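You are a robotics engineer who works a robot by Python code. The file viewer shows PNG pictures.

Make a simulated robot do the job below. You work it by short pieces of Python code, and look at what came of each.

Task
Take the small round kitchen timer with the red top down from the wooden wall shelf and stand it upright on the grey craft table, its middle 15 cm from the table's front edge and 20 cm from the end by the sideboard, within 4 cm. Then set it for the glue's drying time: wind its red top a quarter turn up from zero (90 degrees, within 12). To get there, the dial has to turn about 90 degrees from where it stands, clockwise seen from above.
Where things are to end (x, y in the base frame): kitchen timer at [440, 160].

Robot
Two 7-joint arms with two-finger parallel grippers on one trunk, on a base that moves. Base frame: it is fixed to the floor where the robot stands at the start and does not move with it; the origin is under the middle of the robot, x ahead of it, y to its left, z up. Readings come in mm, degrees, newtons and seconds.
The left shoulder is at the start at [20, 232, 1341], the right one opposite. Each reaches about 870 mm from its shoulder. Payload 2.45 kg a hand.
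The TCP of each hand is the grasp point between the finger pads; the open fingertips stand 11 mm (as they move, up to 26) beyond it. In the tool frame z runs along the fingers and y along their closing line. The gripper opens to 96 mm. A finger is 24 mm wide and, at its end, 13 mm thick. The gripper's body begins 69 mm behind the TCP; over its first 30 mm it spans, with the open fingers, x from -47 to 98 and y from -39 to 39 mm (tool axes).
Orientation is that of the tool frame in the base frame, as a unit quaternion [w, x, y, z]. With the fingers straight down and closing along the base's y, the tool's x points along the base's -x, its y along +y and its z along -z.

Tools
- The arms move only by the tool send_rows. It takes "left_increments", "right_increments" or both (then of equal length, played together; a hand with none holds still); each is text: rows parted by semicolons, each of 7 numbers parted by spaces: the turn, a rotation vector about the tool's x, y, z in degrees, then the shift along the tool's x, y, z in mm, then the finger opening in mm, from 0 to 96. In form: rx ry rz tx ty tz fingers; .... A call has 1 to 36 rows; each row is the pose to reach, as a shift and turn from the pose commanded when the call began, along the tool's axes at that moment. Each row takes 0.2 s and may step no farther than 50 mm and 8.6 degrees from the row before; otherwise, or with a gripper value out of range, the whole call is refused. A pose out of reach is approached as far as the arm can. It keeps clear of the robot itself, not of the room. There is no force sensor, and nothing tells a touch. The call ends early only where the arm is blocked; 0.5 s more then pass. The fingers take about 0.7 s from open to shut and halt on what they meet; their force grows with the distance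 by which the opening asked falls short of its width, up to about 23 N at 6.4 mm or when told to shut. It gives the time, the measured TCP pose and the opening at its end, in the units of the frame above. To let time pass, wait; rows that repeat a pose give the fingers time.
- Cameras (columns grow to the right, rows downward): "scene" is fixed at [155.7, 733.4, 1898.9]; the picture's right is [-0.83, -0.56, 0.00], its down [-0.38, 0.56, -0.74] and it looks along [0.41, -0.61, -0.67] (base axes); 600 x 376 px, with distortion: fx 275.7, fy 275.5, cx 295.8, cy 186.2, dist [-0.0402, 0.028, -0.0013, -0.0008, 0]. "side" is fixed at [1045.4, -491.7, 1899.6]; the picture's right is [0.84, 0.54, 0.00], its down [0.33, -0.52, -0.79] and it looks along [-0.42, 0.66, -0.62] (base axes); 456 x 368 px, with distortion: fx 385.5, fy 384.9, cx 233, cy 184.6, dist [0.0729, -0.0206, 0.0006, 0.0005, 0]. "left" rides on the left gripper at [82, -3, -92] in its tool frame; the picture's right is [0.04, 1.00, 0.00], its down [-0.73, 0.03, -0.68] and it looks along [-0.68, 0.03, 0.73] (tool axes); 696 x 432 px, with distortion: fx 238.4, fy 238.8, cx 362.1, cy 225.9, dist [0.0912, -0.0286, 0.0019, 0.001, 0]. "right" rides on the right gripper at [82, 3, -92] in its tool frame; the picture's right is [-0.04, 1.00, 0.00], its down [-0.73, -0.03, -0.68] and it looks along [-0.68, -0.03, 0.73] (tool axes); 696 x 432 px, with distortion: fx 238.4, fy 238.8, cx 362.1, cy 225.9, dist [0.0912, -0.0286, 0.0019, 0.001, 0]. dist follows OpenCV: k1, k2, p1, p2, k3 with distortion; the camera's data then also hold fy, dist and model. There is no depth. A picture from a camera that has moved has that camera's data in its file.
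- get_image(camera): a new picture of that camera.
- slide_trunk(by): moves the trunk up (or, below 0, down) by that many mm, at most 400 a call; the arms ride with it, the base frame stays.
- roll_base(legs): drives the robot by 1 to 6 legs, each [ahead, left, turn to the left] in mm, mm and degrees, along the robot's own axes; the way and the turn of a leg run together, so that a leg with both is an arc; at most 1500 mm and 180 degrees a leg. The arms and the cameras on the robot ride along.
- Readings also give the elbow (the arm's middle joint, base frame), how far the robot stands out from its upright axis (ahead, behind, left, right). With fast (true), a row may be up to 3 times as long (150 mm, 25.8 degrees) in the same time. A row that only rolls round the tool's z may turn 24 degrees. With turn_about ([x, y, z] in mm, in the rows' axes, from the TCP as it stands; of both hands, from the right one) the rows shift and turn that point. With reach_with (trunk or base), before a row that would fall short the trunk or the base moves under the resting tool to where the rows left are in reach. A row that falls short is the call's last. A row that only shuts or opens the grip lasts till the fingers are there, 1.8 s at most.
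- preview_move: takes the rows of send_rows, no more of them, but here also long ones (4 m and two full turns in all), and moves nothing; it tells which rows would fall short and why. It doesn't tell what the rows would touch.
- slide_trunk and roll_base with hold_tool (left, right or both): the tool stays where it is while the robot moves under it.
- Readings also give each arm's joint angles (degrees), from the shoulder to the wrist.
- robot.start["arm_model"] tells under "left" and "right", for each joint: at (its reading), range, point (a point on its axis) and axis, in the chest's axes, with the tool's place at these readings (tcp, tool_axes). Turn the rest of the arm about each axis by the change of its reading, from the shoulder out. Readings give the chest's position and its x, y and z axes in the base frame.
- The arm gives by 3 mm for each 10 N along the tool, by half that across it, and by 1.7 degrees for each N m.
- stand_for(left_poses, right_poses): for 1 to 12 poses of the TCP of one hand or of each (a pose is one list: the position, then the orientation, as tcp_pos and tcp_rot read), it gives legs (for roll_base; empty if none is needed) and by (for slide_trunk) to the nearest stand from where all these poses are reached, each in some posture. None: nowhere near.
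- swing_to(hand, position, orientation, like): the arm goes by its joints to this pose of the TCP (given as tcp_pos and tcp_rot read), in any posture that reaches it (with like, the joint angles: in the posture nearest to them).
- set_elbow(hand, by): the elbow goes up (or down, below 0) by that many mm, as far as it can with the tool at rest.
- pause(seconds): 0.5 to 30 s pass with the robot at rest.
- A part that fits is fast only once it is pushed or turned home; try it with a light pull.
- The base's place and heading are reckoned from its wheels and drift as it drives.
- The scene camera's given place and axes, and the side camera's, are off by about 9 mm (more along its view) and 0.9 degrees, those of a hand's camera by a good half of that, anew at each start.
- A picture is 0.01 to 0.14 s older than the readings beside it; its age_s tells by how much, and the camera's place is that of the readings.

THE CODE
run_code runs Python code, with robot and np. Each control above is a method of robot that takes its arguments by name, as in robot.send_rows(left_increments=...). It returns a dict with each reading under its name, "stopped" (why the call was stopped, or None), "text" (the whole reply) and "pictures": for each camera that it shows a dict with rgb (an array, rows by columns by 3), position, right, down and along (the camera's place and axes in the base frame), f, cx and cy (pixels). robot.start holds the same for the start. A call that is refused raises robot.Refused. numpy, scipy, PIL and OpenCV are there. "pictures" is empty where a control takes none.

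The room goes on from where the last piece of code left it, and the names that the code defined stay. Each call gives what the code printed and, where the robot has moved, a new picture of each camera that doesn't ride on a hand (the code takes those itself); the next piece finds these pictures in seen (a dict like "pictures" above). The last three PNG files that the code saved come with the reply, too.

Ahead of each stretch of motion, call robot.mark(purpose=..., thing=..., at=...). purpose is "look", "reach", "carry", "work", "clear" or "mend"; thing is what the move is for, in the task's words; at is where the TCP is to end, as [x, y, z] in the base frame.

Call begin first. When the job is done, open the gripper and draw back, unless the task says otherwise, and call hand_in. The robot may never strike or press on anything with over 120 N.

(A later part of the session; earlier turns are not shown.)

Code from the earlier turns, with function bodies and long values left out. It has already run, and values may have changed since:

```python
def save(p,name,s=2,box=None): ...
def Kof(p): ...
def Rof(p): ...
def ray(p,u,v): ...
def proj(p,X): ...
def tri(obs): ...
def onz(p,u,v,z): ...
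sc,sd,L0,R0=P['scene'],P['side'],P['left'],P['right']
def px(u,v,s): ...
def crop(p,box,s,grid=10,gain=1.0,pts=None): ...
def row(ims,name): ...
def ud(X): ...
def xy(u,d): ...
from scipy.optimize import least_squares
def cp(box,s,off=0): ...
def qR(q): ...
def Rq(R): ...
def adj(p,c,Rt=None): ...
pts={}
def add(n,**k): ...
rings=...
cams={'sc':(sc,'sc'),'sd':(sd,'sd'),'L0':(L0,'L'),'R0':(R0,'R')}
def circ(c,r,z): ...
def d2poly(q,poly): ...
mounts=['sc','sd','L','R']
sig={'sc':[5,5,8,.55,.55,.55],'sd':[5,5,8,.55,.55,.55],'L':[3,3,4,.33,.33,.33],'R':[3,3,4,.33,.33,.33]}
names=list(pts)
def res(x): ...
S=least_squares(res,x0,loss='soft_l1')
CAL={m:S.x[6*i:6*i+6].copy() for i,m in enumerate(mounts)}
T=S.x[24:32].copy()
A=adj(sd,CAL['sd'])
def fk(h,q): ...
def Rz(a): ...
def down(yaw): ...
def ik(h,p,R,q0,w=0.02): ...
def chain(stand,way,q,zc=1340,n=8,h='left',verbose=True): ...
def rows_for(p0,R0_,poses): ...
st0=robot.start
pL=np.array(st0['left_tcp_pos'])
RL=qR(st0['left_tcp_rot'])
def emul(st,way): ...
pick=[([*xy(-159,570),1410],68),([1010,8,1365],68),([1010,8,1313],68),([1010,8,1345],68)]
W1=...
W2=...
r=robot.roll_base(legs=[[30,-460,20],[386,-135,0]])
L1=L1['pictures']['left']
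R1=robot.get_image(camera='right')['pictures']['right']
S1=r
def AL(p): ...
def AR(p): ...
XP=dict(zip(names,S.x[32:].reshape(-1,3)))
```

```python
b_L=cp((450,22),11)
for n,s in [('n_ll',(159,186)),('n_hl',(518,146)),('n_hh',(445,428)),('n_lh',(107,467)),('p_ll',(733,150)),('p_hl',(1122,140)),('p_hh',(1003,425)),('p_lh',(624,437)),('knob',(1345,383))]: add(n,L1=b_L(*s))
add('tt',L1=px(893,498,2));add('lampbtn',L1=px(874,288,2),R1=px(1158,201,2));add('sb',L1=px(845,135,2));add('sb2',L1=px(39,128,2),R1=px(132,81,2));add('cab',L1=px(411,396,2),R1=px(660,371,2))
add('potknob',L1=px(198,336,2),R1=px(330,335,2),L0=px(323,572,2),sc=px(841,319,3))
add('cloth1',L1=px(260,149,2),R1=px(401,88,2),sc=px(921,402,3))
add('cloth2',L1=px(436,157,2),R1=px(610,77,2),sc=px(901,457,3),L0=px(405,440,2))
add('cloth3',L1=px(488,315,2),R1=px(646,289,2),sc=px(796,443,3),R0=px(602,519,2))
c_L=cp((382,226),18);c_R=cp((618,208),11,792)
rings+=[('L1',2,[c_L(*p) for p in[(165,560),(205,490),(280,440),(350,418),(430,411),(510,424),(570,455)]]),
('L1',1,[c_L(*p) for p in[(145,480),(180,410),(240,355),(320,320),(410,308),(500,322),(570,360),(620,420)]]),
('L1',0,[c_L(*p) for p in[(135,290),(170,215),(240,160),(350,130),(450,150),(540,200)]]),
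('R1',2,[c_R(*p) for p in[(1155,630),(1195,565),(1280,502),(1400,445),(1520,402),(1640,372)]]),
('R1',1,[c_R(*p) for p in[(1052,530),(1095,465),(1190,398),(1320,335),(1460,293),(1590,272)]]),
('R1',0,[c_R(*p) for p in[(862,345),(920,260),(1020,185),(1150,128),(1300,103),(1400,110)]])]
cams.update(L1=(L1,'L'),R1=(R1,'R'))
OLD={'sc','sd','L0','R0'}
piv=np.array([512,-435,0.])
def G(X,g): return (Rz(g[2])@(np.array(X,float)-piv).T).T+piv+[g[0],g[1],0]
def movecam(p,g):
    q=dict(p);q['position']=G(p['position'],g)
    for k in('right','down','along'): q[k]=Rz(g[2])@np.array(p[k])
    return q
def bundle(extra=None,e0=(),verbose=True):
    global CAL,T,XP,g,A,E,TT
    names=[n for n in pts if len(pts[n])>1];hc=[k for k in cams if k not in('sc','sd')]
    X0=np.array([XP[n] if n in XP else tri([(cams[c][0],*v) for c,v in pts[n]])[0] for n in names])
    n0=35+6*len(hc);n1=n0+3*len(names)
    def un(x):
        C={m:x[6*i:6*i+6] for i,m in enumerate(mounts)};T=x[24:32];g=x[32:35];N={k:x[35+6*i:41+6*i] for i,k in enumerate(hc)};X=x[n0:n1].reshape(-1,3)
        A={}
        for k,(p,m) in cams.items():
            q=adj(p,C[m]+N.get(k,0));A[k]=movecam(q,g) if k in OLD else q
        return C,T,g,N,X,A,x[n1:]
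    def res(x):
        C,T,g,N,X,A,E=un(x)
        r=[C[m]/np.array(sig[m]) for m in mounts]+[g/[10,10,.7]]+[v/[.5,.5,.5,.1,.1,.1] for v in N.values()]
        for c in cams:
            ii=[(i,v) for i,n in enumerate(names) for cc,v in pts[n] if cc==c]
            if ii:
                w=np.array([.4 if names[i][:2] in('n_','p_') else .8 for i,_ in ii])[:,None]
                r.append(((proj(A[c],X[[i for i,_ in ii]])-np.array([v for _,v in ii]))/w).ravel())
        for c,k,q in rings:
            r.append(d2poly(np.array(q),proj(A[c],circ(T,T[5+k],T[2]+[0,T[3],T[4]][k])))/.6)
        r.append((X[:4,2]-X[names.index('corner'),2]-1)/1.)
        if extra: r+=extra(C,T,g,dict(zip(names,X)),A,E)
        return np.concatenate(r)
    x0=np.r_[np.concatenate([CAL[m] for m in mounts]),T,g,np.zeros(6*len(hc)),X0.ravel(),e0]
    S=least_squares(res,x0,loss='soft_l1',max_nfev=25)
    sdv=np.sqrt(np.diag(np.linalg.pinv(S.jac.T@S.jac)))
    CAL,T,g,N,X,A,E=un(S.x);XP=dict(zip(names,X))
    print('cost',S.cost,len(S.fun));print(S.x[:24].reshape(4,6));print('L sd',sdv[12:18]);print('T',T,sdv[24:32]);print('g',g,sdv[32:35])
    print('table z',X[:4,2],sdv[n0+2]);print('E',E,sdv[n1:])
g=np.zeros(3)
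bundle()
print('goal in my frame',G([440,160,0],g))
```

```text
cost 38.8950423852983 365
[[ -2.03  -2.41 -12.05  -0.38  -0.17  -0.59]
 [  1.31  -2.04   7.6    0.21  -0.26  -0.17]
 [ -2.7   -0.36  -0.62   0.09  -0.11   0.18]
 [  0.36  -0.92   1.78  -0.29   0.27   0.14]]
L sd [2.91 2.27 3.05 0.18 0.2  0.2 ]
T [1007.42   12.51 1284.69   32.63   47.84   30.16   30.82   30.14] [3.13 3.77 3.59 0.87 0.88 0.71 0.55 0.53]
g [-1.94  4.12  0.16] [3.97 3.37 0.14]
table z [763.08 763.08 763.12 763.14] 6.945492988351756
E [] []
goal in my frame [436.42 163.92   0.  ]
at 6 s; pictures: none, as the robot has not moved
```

```python
from scipy.interpolate import PchipInterpolator
CMD={'p':np.array(S1['left_tcp_pos'],float),'yaw':20.3,'g':96.}
def plan(way,vmax=42,wmax=7.5,nmin=2):
    # way: list of (pos,yaw,grip); smooth path, eased in and out
    W=np.array([[*CMD['p'],CMD['yaw'],CMD['g']]]+[[*p,y,g_] for p,y,g_ in way],float)
    dl=np.maximum(np.linalg.norm(np.diff(W[:,:3],axis=0),axis=1)/vmax,np.abs(np.diff(W[:,3]))/wmax)+1e-6
    s=np.r_[0,np.cumsum(dl)];f=PchipInterpolator(s,W)
    ss=np.linspace(0,s[-1],600);Q=f(ss)
    c=np.r_[0,np.cumsum(np.maximum(np.linalg.norm(np.diff(Q[:,:3],axis=0),axis=1)/vmax,np.abs(np.diff(Q[:,3]))/wmax)+1e-9)]
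    n=max(nmin,int(np.ceil(c[-1]+1.8)));v=np.minimum(1,np.minimum((np.arange(n)+1)/2.5,(n-np.arange(n))/3.2))
    while v.sum()<c[-1]:
        n+=1;v=np.minimum(1,np.minimum((np.arange(n)+1)/2.5,(n-np.arange(n))/3.2))
    cs=np.cumsum(v)/v.sum()*c[-1]
    return f(np.interp(cs,c,ss))
def txt(Q): return rows_for(CMD['p'],down(CMD['yaw']),[(q[:3],down(q[3]),q[4]) for q in Q])
def prev(Q): return robot.preview_move(left_increments=txt(Q))['text']
def yaw_of(q): B=qR(q);return np.degrees(np.arctan2(-B[1,0],-B[0,0]))
def go(Q):
    global LAST
    r=robot.send_rows(left_increments=txt(Q));LAST=r
    CMD.update(p=np.array(Q[-1][:3]),yaw=float(Q[-1][3]),g=float(Q[-1][4]))
    B=qR(r['left_tcp_rot'])
    print('t',r['time'],'stopped',r['stopped'],'tcp',r['left_tcp_pos'],'err',np.array(r['left_tcp_pos'])-CMD['p'],'yaw %.1f'%yaw_of(r['left_tcp_rot']),'zaxis',np.round(B[:,2]*57.3,1),'grip',r['left_grip_width']);print('q',r['left_joint angles'],'elbow',r['left_elbow'])
    if 'short' in r['text']: print(r['text'])
    return r
def shot(c='left'): return robot.get_image(camera=c)['pictures'][c]
Q=plan([([880,-80,1490],50,96),([972,-5,1400],68,96)])
Qall=np.vstack([Q,[[1003,10,1366,68,96],[1007,12,1315,68,96]]])
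t=prev(Qall);print(len(Q),t)
if t.startswith('every'):
    robot.mark(purpose="reach",thing="kitchen timer",at=[1007,12,1315])
    go(Q);L2=shot();save(L2,'a.png',2)
```

```text
11 every row is in reach
t 8.9 stopped None tcp [970.4, -4.3, 1400.4] err [-1.6  0.7  0.4] yaw 67.8 zaxis [ -0.1   0.1 -57.3] grip 95.9
q [132.2, 22.3, -129.1, 54.4, -48.2, 98.0, -111.0] elbow [650.4, -23.0, 1547.5]
at 9 s; pictures: scene, side, a.png
```

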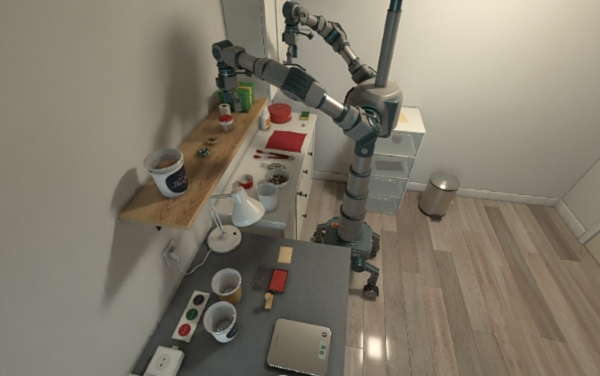

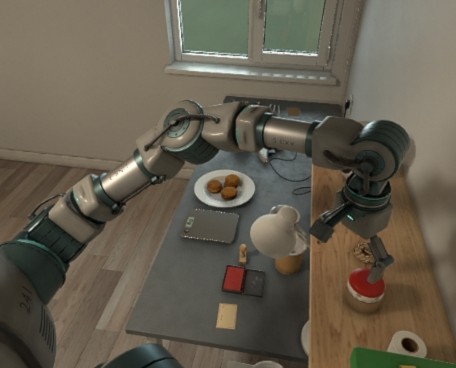

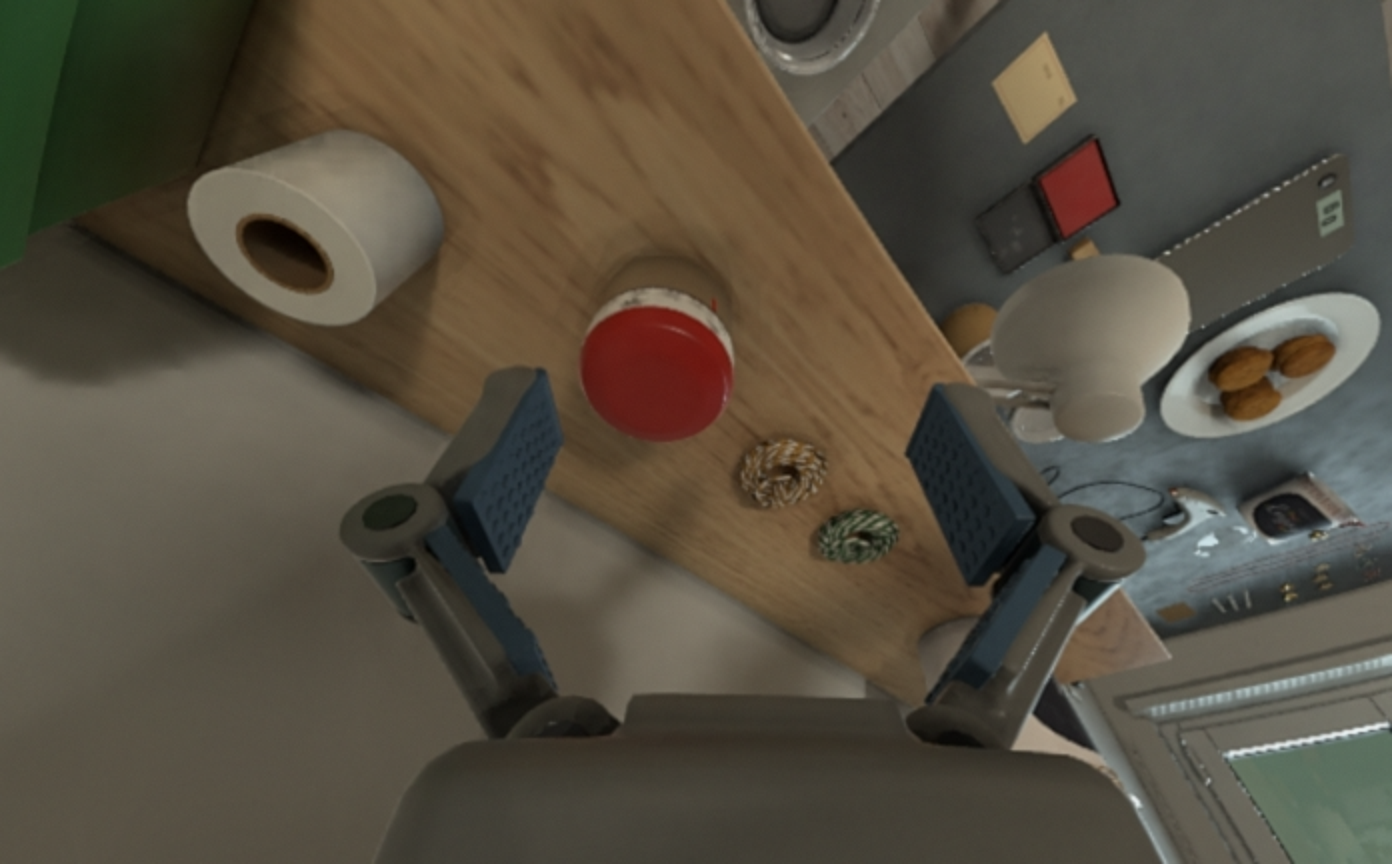

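```python
S2=LAST
row([crop(L2,(280,115,380,228),9,gain=1.7,pts=[(proj(AL(L2),circ(T,T[5+k],T[2]+[0,T[3],T[4]][k]))[::4],(0,255,0)) for k in range(3)]),crop(L2,(485,8,570,130),8,gain=1.5)],'a.png')
row([crop(L2,(215,175,295,295),9,gain=2.4),crop(L2,(445,180,530,300),9,gain=2.4)],'b.png')
def toolcam(p,r):
    q=dict(p);B=qR(r['left_tcp_rot']);t=np.array(r['left_tcp_pos'])
    q['position']=B.T@(p['position']-t)
    for k in('right','down','along'): q[k]=B.T@p[k]
    return q
for p,r_ in[(L0,st0),(L1,S1),(L2,S2)]:
    q=toolcam(p,r_);print(q['position'],np.round(np.array([q['right'],q['along']]),4).tolist())
```

```text
[ 80.6  -3.8 -92.5] [[0.0399, 0.9992, -0.0005], [-0.678, 0.0275, 0.7345]]
[ 80.87  -2.24 -93.24] [[0.0418, 0.9991, 0.0004], [-0.678, 0.028, 0.7346]]
[ 79.5   -3.78 -93.4 ] [[0.0403, 0.9992, 0.0005], [-0.6798, 0.027, 0.733]]
at 9 s; pictures: a.png, b.png
```

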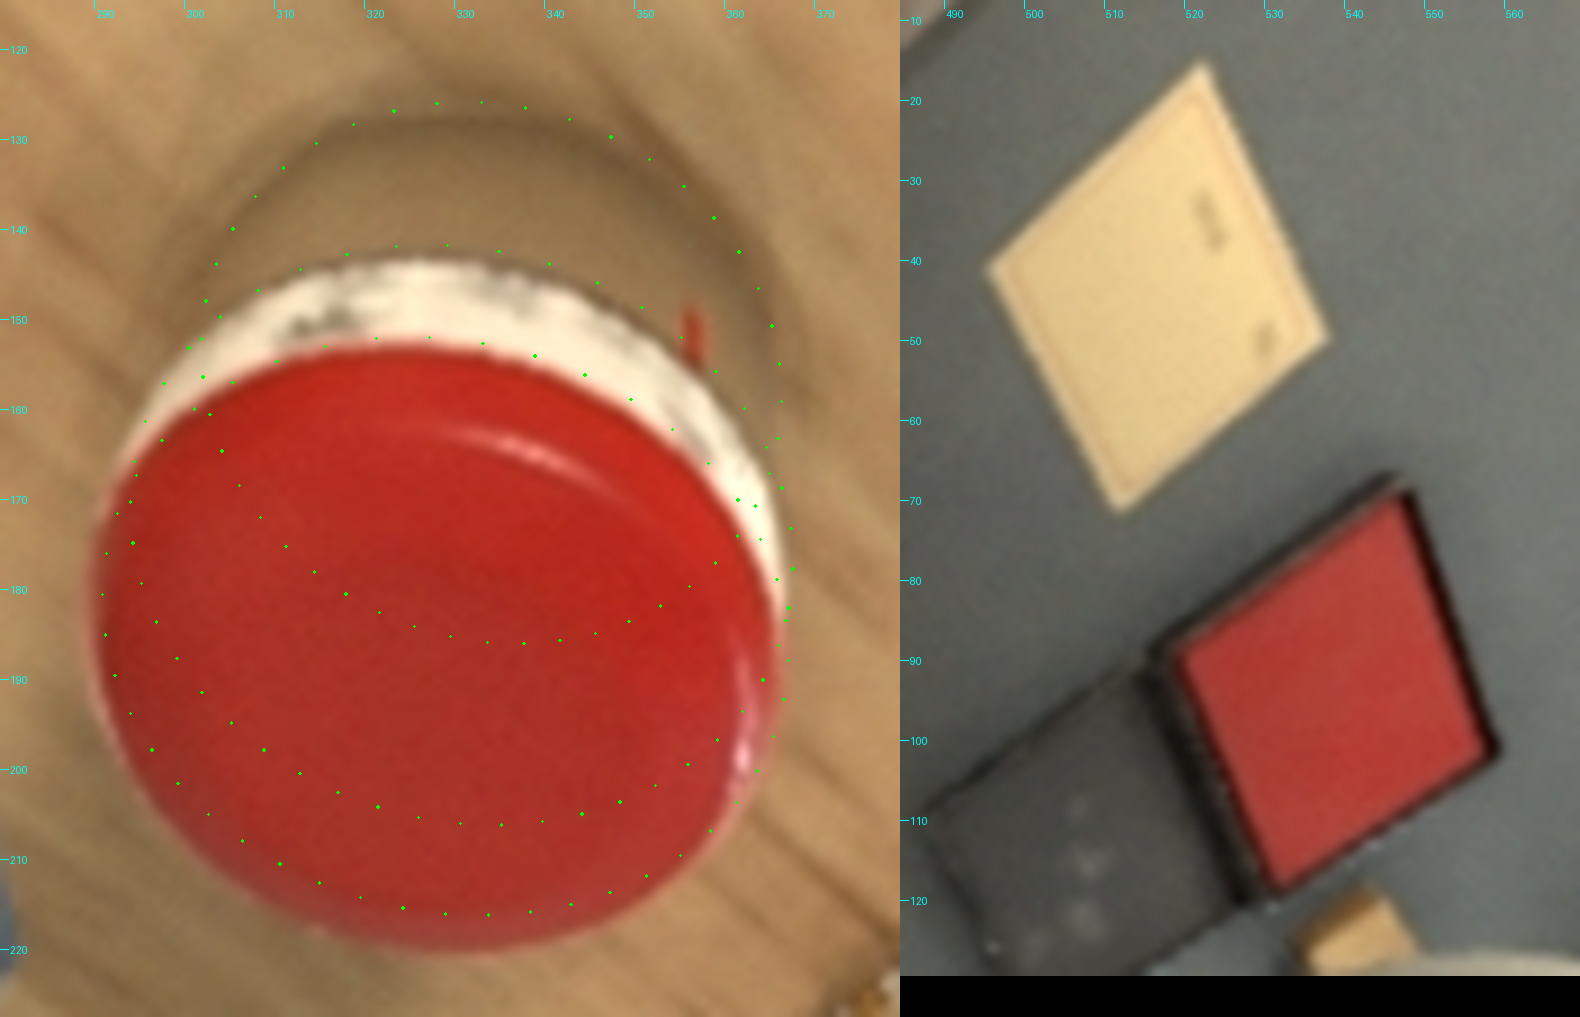

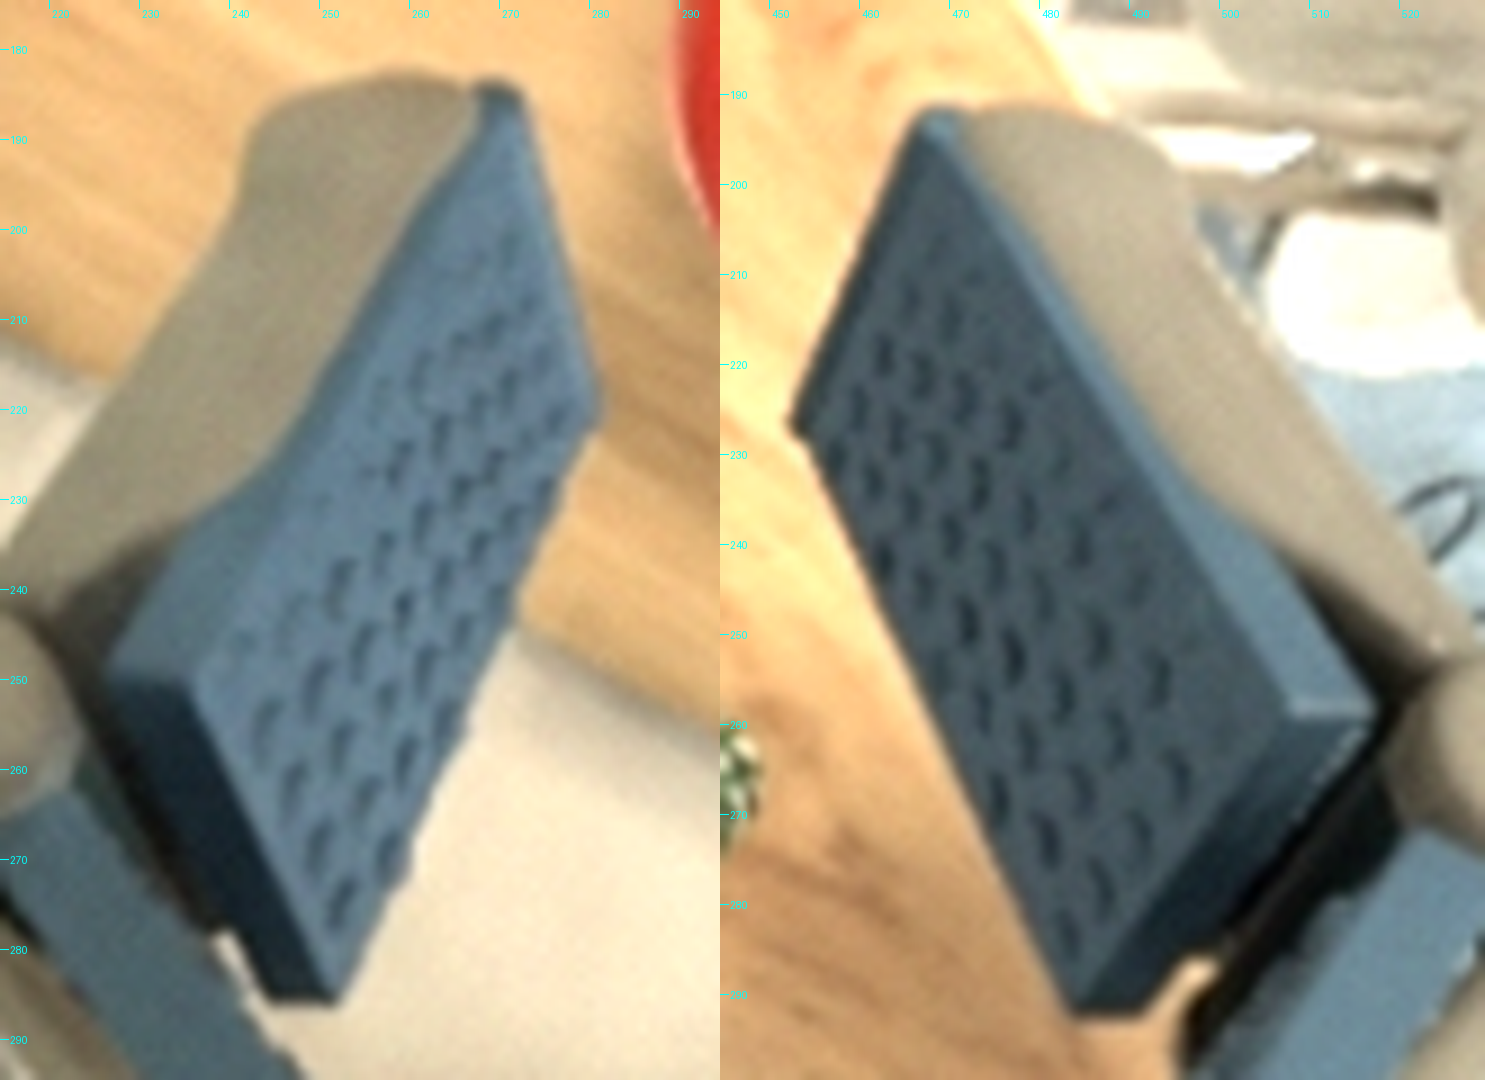

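```python
fa=cp((215,175),9);fb=cp((445,180),9,720)
padpx=np.array([fa(523,85),fa(603,420),fa(190,685),fa(338,1005),fb(918,110),fb(788,425),fb(1290,712),fb(1072,1017)])
qs=[toolcam(p,r_) for p,r_ in[(L0,st0),(L1,S1),(L2,S2)]]
TC=dict(qs[0])
for k in('position','right','down','along'): TC[k]=np.mean([q[k] for q in qs],0)
TC['position']=(TC['position']*3+np.array([82,-3,-92]))/4
def padx(C,T,g,X,A,E):
    w,h,zt_,zb=E[:4]
    Pp=[[w,-h,zt_],[-w,-h,zt_],[w,-h,zb],[-w,-h,zb],[w,h,zt_],[-w,h,zt_],[w,h,zb],[-w,h,zb]]
    return [(proj(adj(TC,C['L']+np.r_[E[4:7],0,0,0]),Pp)-padpx).ravel()/.7,np.array([(h-48)/.5,(zt_-11)/.8,(w-11.5)/1]),E[4:7]/.4]
d_L=cp((280,115),9);e_L=cp((485,8),8,900)
rings+=[('L2',2,[d_L(*p) for p in[(135,465),(200,405),(300,360),(400,344),(500,352),(600,388),(690,455),(750,535),(778,610)]]),
('L2',1,[d_L(*p) for p in[(160,385),(220,318),(310,272),(420,254),(530,272),(630,320),(710,385),(765,475)]]),
('L2',0,[d_L(*p) for p in[(205,260),(260,185),(350,132),(460,115),(570,135),(670,190),(740,270)]])]
for n,s in [('n_ll',(1204,57)),('n_hl',(1332,342)),('n_hh',(1118,518)),('n_lh',(984,266)),('p_ll',(1397,498)),('p_hl',(1483,748)),('p_hh',(1279,892)),('p_lh',(1179,655))]: add(n,L2=e_L(*s))
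add('gt',L2=px(858,537,2));add('tt',L2=px(783,473,2));add('scalebtn',L2=px(1327,181,2));add('scaledisp',L2=px(1330,213,2));add('shc',L1=px(1352,425,2))
add('roll',L2=px(285,254,2),L1=px(713,543,2),sd=px(1230,1035,3),sc=px(673,317,3))
cams['L2']=(L2,'L')
bundle(padx,[11.5,48,11,-25,0,0,0])
print(padx(CAL,T,g,XP,A,E)[0]*.7)
print('goal in my frame',G([440,160,0],g))
```

```text
cost 63.565625401917075 451
[[ -3.23  -3.27 -10.39  -0.24  -0.03  -0.52]
 [  2.9    0.81   4.23   0.16  -0.33  -0.07]
 [ -4.14  -0.92   3.49   0.08  -0.33   0.2 ]
 [ -0.2   -1.18   6.91  -0.23   0.08   0.18]]
L sd [0.57 0.78 2.08 0.12 0.14 0.12]
T [1009.69   14.75 1281.52   32.33   47.74   30.46   30.86   30.55] [1.02 1.41 2.27 0.66 0.65 0.45 0.36 0.33]
g [-3.97  4.56  0.15] [2.67 2.   0.13]
table z [758.57 758.76 758.72 758.92] 4.137195157951721
E [ 11.58  48.8   10.77 -31.97  -0.1    0.04   0.12] [0.33 0.8  0.82 1.11 0.41 0.39 0.42]
[-2.2   0.09 -1.94 -1.44  0.71 -0.15  1.07  1.03  1.46 -0.19  1.32 -1.1  -0.88  0.15 -1.19  0.76]
goal in my frame [434.43 164.36   0.  ]
at 9 s; pictures: none, as the robot has not moved
```

```python
c=T[:2].copy();zs=T[2]
Q=plan([([c[0]-3,c[1]-1.5,1369],68,96),([c[0],c[1],1348],68,92),([c[0],c[1],zs+33],68,84)],vmax=22)
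print(Q.round(1));t=prev(Q);print(t)
if t.startswith('every'):
    S3=go(Q);L3=shot()
    crop(L3,(200,130,540,370),4,gain=1.6,grid=20,pts=[(proj(AL(L3),circ(T,T[5+k],T[2]+[0,T[3],T[4]][k]))[::3],(0,255,0)) for k in range(3)]).save('a.png')
```

```text
[[ 979.    -1.3 1397.2   68.    96. ]
 [ 992.1    5.6 1389.4   68.    96. ]
 [1004.8   12.3 1374.2   68.    96. ]
 [1009.4   14.6 1353.9   68.    93.4]
 [1009.7   14.8 1334.2   68.    88.9]
 [1009.7   14.8 1321.1   68.    85.7]
 [1009.7   14.8 1314.5   68.    84. ]]
every row is in reach
t 11.0 stopped None tcp [1007.4, 15.6, 1314.4] err [-2.29  0.85 -0.12] yaw 67.8 zaxis [ -0.2   0.  -57.3] grip 83.5
q [121.5, 21.9, -126.2, 50.5, -53.8, 92.2, -112.6] elbow [688.2, -14.6, 1494.2]
at 11 s; pictures: scene, side, a.png
```

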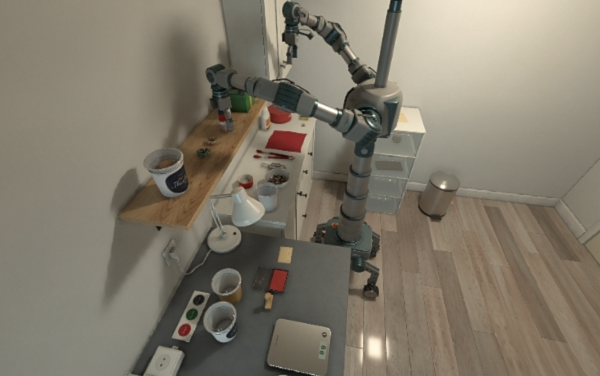

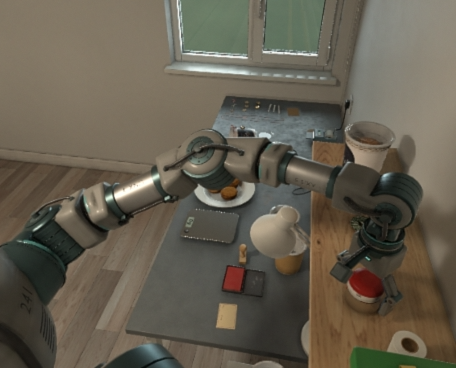

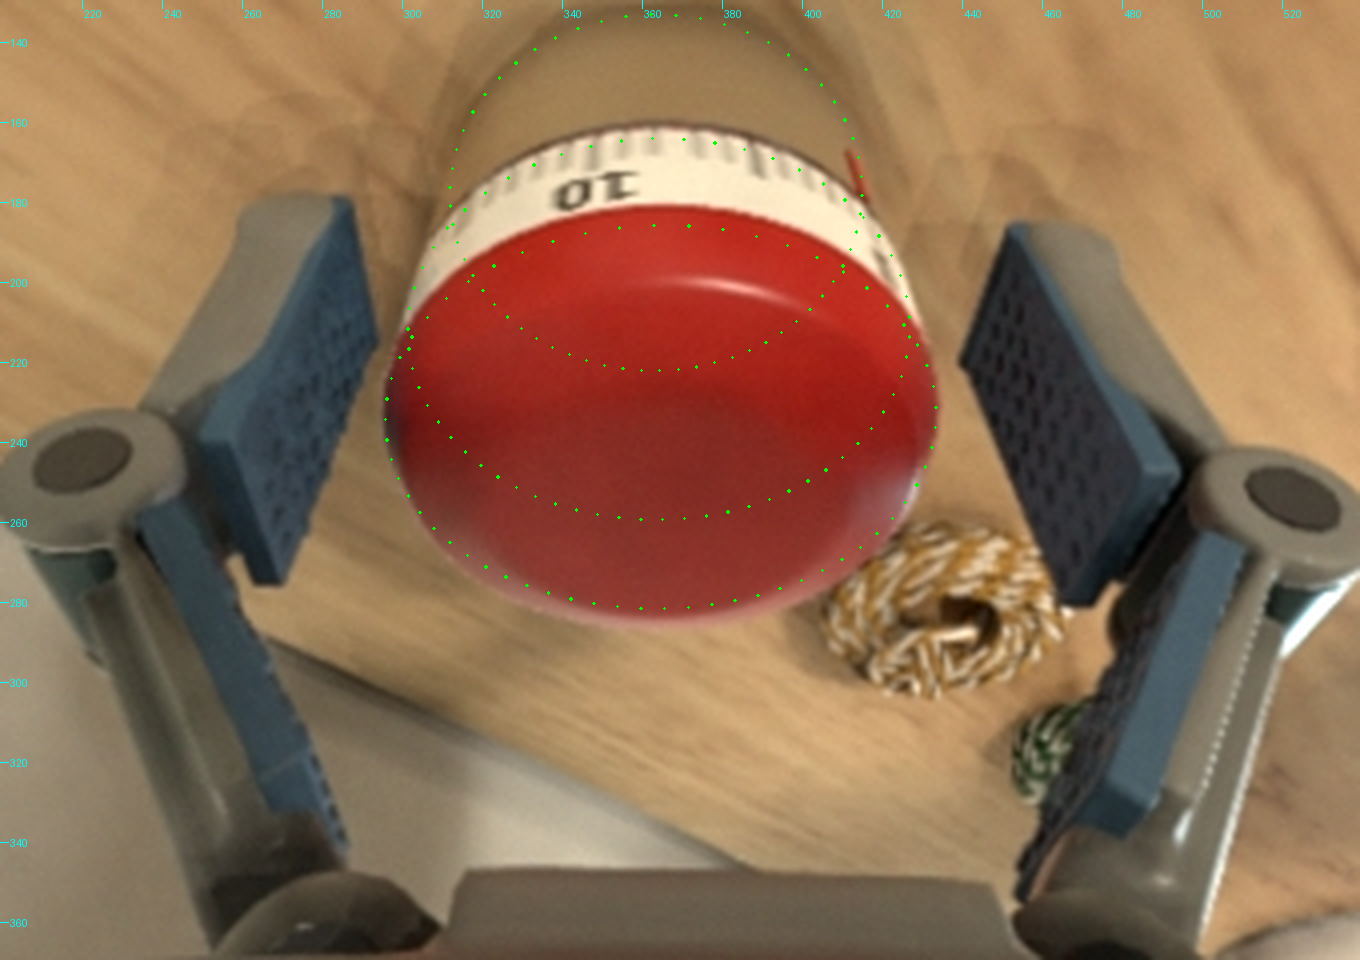

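```python
f_L=cp((200,130),4)
rings+=[('L3',2,[f_L(*p) for p in[(405,330),(450,277),(520,236),(590,213),(665,204),(740,213),(810,239),(875,282),(918,335)]]),
('L3',1,[f_L(*p) for p in[(440,218),(490,176),(560,141),(660,122),(750,135),(820,167),(875,213)]])]
cams['L3']=(L3,'L')
bundle(padx,E)
B=qR(S3['left_tcp_rot']);print('timer foot in tool',B.T@(T[:3]-np.array(S3['left_tcp_pos'])))
crop(L3,(280,110,450,300),6,gain=1.6,grid=20,pts=[(proj(A['L3'],circ(T,T[5+k],T[2]+[0,T[3],T[4]][k]))[::3],(0,255,0)) for k in range(3)]).save('a.png')
```

```text
cost 67.98258061584423 473
[[ -3.59  -2.48 -10.73  -0.27  -0.09  -0.49]
 [  2.7    0.71   3.4    0.22  -0.31  -0.14]
 [ -4.02  -0.72   3.38   0.    -0.26   0.21]
 [ -0.53  -1.36   6.49  -0.28   0.17   0.23]]
L sd [0.55 0.78 2.07 0.11 0.13 0.12]
T [1009.66   14.17 1280.61   32.47   47.64   30.58   30.98   30.53] [0.79 1.39 2.06 0.65 0.64 0.42 0.34 0.29]
g [-4.09  4.8   0.16] [2.51 1.82 0.13]
table z [756.97 757.09 757.02 757.27] 3.47507562981138
E [ 11.57  48.8   10.77 -32.06  -0.08   0.04   0.12] [0.34 0.8  0.82 1.1  0.4  0.39 0.42]
timer foot in tool [ 0.46 -2.72 33.79]
at 11 s; pictures: a.png
```

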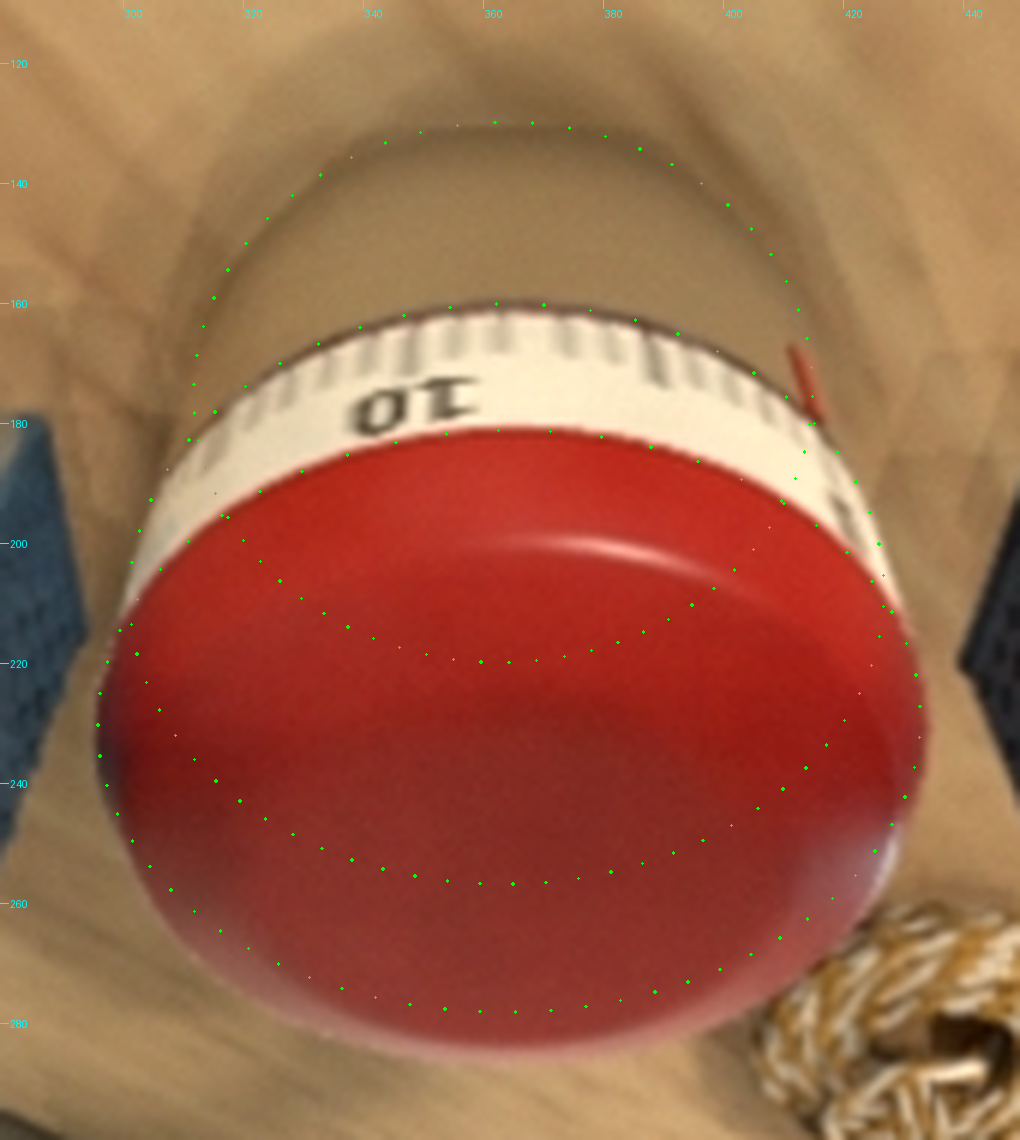

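```python
CMD['p']=CMD['p']+[-1.9,0.8,0.1];CMD['yaw']=67.8
Q=np.array([[1009.2,14.8,1314.4,67.8,72],[1009.2,14.8,1314.4,67.8,52]])
S4=go(Q);L4=shot()
crop(L4,(200,100,540,370),4,gain=1.6,grid=20).save('a.png')
```

```text
t 11.7 stopped None tcp [1008.0, 14.4, 1314.2] err [-1.2 -0.4 -0.2] yaw 67.8 zaxis [ -0.2   0.  -57.3] grip 61.1
q [121.3, 21.7, -126.1, 50.3, -53.7, 92.3, -112.6] elbow [685.5, -14.3, 1495.1]
at 12 s; pictures: scene, side, a.png
```

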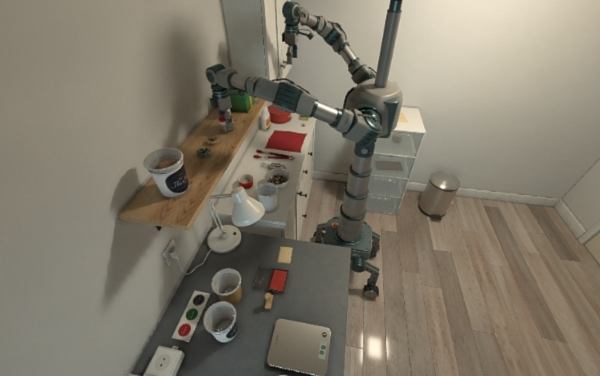

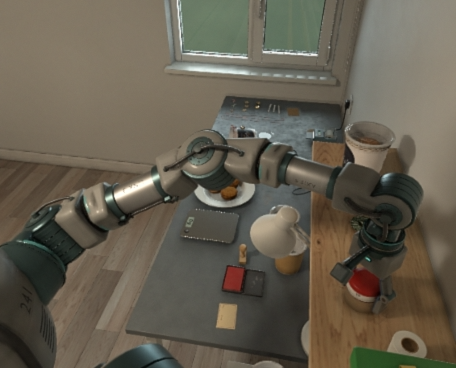

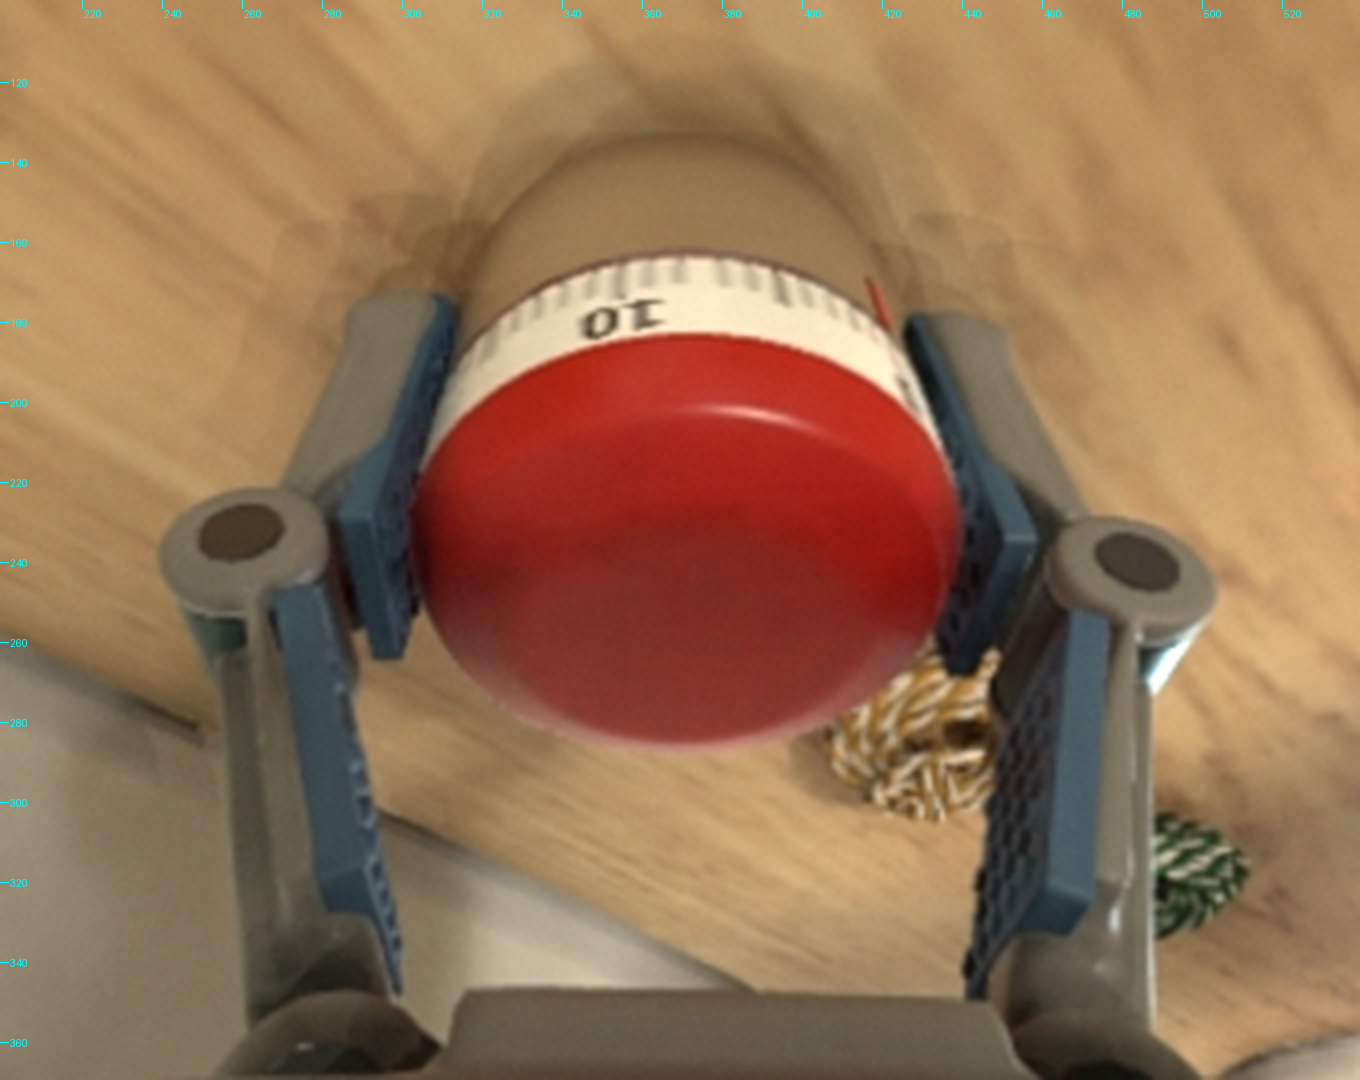

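```python
goal=np.array([436.5,163.])
Y=172
way=[([1005,13,1337],68,52),([*xy(-152,560),1346],70,52),([*xy(-135,440),1325],78,52),([*xy(-75,335),1160],104,52),([*xy(60,235),965],142,52),([goal[0]+3,goal[1]-5,868],170,52),([*goal,830],Y,52)]
Qc=plan(way,vmax=46,wmax=7.5)
print(len(Qc));print(np.c_[Qc.round(),[ud(q) for q in Qc]])
Qall=np.vstack([Qc,[[*goal,780,Y,52],[*goal,815,Y,52],[*goal,810,Y-50,52],[*goal,810,Y-105,52],[*goal,930,Y-105,52]]])
print(prev(Qall))
q=np.array(S4['left_joint angles'])
st=[514.3,-438.8,20.3]
_=chain(st,[(x[:3],x[3]) for x in Qall[::3]],q,n=3)
```

```text
22
[[1007.   14. 1332.   68.   52. -156.  617.]
 [ 977.    4. 1344.   69.   52. -154.  585.]
 [ 935.  -10. 1345.   71.   52. -150.  541.]
 [ 892.  -24. 1340.   73.   52. -146.  496.]
 [ 850.  -34. 1330.   77.   52. -139.  453.]
 [ 811.  -35. 1309.   81.   52. -125.  417.]
 [ 783.  -32. 1274.   87.   52. -112.  392.]
 [ 760.  -29. 1235.   93.   52. -100.  373.]
 [ 739.  -25. 1196.   98.   52.  -88.  354.]
 [ 715.  -21. 1159.  104.   52.  -74.  334.]
 [ 689.  -12. 1123.  111.   52.  -57.  314.]
 [ 665.   -0. 1087.  117.   52.  -36.  297.]
 [ 642.   15. 1052.  124.   52.  -13.  281.]
 [ 617.   32. 1018.  130.   52.   12.  265.]
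 [ 592.   51.  987.  137.   52.   39.  249.]
 [ 563.   70.  958.  144.   52.   68.  230.]
 [ 530.   92.  937.  151.   52.  101.  207.]
 [ 495.  115.  920.  157.   52.  136.  185.]
 [ 462.  139.  901.  164.   52.  170.  164.]
 [ 440.  157.  871.  170.   52.  196.  150.]
 [ 437.  162.  844.  171.   52.  202.  149.]
 [ 436.  163.  830.  172.   52.  203.  149.]]
every row is in reach
[1007.   14. 1332.] 67.90496470119126 [ 121.   20. -126.   46.  -53.   94. -114.] 0.0 elbow (-68, 314) 1497
[ 892.  -24. 1340.] 73.33812924135906 [ 138.   38. -129.   87.  -54.   88.  -91.] 0.0 elbow (32, 233) 1540
[ 783.  -32. 1274.] 87.00291619111735 [ 147.   54. -137.  116.  -61.   81.  -67.] 0.0 elbow (109, 165) 1513
[ 715.  -21. 1159.] 104.24434491532482 [ 144.   69. -147.  132.  -80.   76.  -44.] 0.0 elbow (160, 132) 1437
[ 642.   15. 1052.] 123.58110504575588 [ 131.   94. -147.  135. -104.   81.  -33.] 0.0 elbow (192, 45) 1317
[563.  70. 958.] 143.86810695320492 [ 120.  112. -147.  127. -117.   75.  -33.] 0.0 elbow (178, -53) 1262
[462. 139. 901.] 164.07333781998605 [ 115.  126. -143.  111. -117.   68.  -38.] 0.0 elbow (147, -125) 1240
[436. 163. 830.] 172.0 [ 137.  141. -147.   97. -129.   75.  -49.] 0.0 elbow (85, -129) 1136
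[436. 163. 810.] 122.0 [ 141.  145. -147.   93. -133.   76. -103.] 0.0 elbow (66, -122) 1113
at 12 s; pictures: scene, side
```

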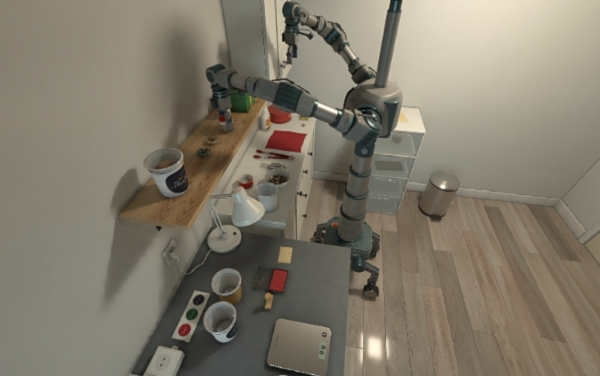

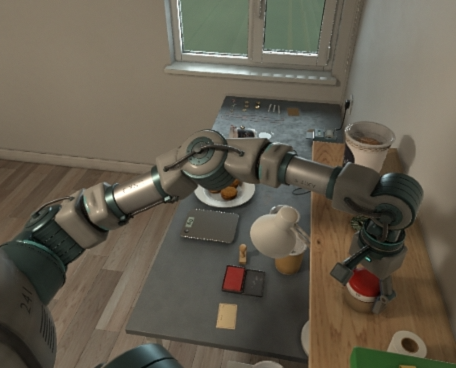

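```python
for zz in (765,740): print(zz,prev(np.vstack([Qc,[[*goal,zz,Y,52],[*goal,815,Y,52],[*goal,810,Y-105,52]]]))[:150])
t=prev(np.vstack([Qc,[[*goal,775,Y,52]]]))
if t.startswith('every'):
    robot.mark(purpose="carry",thing="kitchen timer",at=[float(goal[0]),float(goal[1]),791])
    S5=go(Qc);L5=shot();save(L5,'a.png',2)
    crop(L5,(200,100,540,370),4,gain=1.6,grid=20).save('b.png')
```

```text
765 every row is in reach
740 every row is in reach
t 17.2 stopped None tcp [435.4, 160.4, 830.6] err [-1.1 -2.6  0.6] yaw 172.2 zaxis [ -0.2   0.  -57.3] grip 61.1
q [61.5, 95.6, -127.5, 98.3, -102.3, 24.8, -18.4] elbow [314.2, 99.9, 1328.4]
at 17 s; pictures: scene, side, a.png, b.png
```

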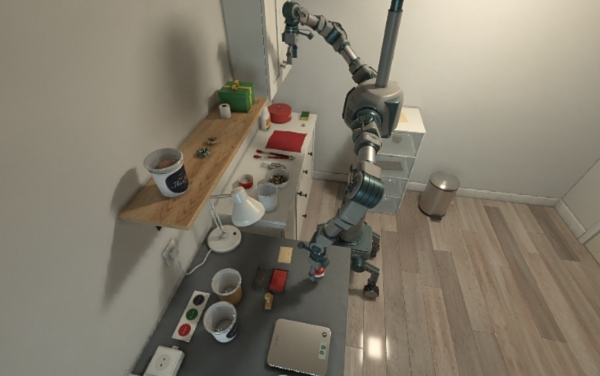

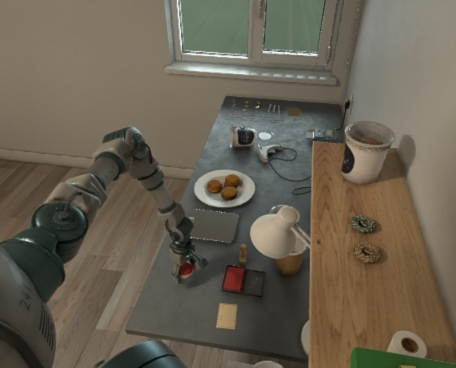

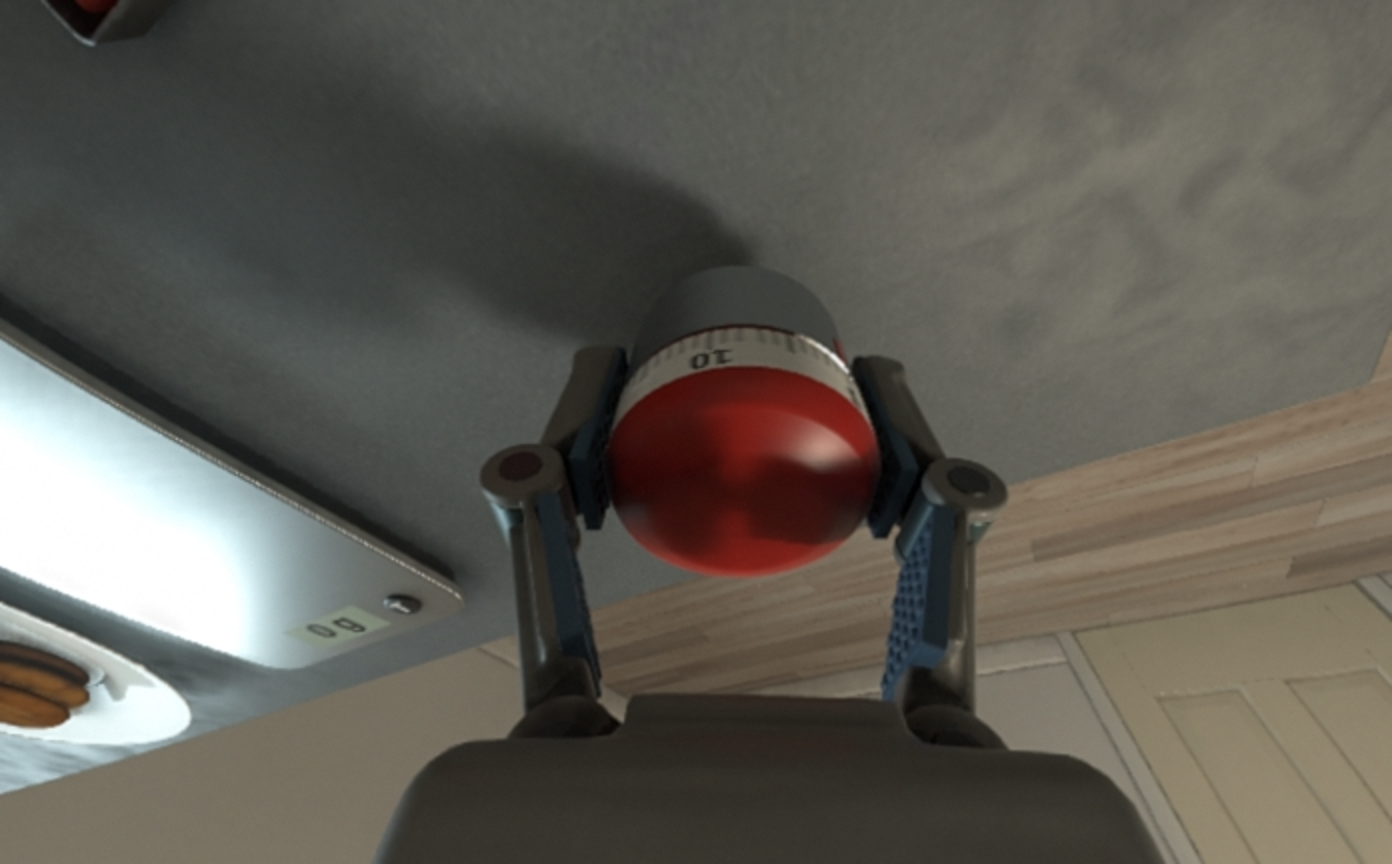

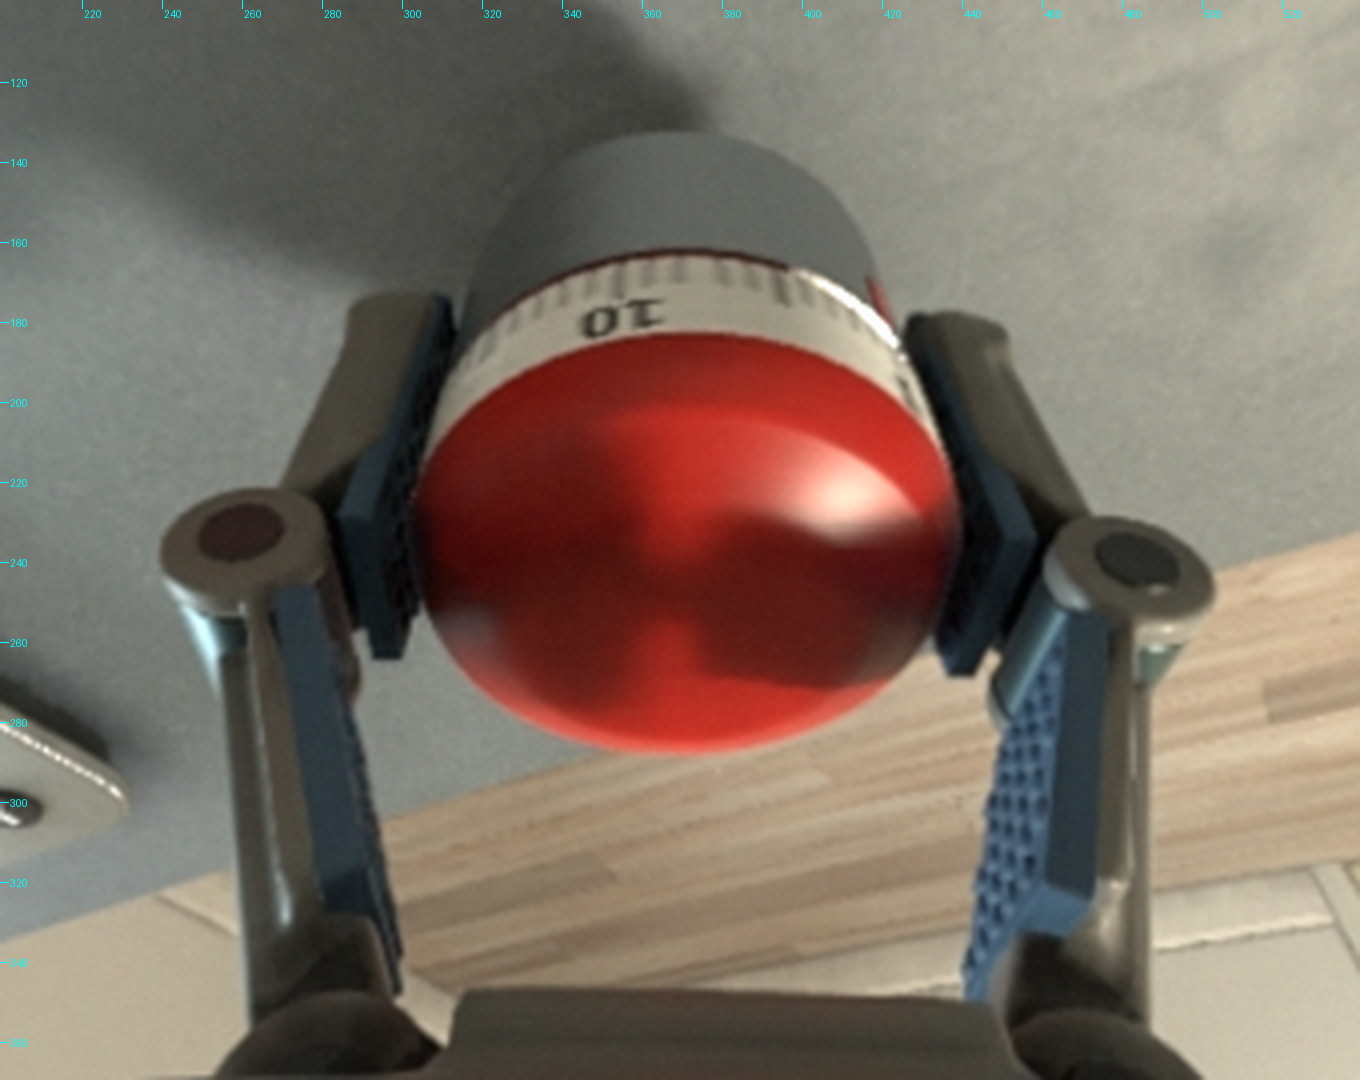

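```python
cams['L5']=(L5,'L')
add('corner',L5=px(1371,381,2));add('scalebtn',L5=px(402,605,2));add('scaledisp',L5=px(336,627,2))
bundle(padx,E)
print('corner',XP['corner'],'goal',G([440,160,0],g))
zt=XP['corner'][2]
e=np.array([onz(A['L5'],*px(u,v,2),zt) for u,v in[(1371,381),(1200,430),(1010,481),(700,577),(480,646),(200,733),(0,793)]]);print(e)
du=(e[4]-e[0])[:2];du/=np.linalg.norm(du);dn=np.array([du[1],-du[0]]);print('goal from edges',XP['corner'][:2]+200*du+150*dn)
for n in('corner','scalebtn','scaledisp'): print(n,XP[n],[(c,(proj(A[c],XP[n])[0]-v).round(1)) for c,v in pts[n]])
row([crop(L5,(640,150,696,220),10,gain=1.5),crop(seen['side'],(160,240,215,300),12,gain=1.6)],'a.png')
```

```text
cost 68.38709618489379 485
[[-3.46 -2.36 -9.16 -0.27 -0.09 -0.48]
 [ 2.68  0.55  5.06  0.22 -0.3  -0.12]
 [-4.1  -0.76  4.13  0.01 -0.27  0.22]
 [-0.2  -1.21  7.24 -0.28  0.14  0.25]]
L sd [0.53 0.78 1.53 0.11 0.12 0.1 ]
T [1009.75   14.29 1280.58   32.41   47.54   30.5    30.88   30.44] [0.67 1.17 1.85 0.64 0.63 0.4  0.31 0.26]
g [-3.11  4.37  0.17] [2.   1.67 0.13]
table z [757.83 757.94 757.87 758.13] 2.1043325084009243
E [ 11.5   48.54  10.75 -31.83  -0.03   0.01   0.09] [0.31 0.58 0.82 1.02 0.38 0.39 0.41]
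corner [379.18 -80.47 756.84] goal [435.12 164.15   0.  ]
[[ 379.3  -80.4  756.8]
 [ 358.9  -31.2  756.8]
 [ 333.    35.3  756.8]
 [ 262.   194.1  756.8]
 [ 193.3  359.8  756.8]
 [  71.   662.   756.8]
 [-110.2 1090.9  756.8]]
goal from edges [439.51 162.14]
corner [379.18 -80.47 756.84] [('sc', array([-0. , -0.3])), ('sd', array([-0.2, -1.2])), ('L0', array([-1. ,  0.7])), ('R0', array([0. , 0.2])), ('L5', array([-0.1,  0.1]))]
scalebtn [284.78 355.46 776.43] [('sc', array([-0.1,  0.2])), ('sd', array([-0.3, -0.3])), ('L0', array([-0. ,  0.1])), ('L2', array([ 0. , -0.3])), ('L5', array([-0.1, -0.1]))]
scaledisp [263.25 406.41 774.44] [('sc', array([-0.3, -0.6])), ('sd', array([-0.1, -0.3])), ('L0', array([-0. , -0.5])), ('L2', array([-0.3,  0.2])), ('L5', array([0.1, 0. ]))]
at 17 s; pictures: a.png
```

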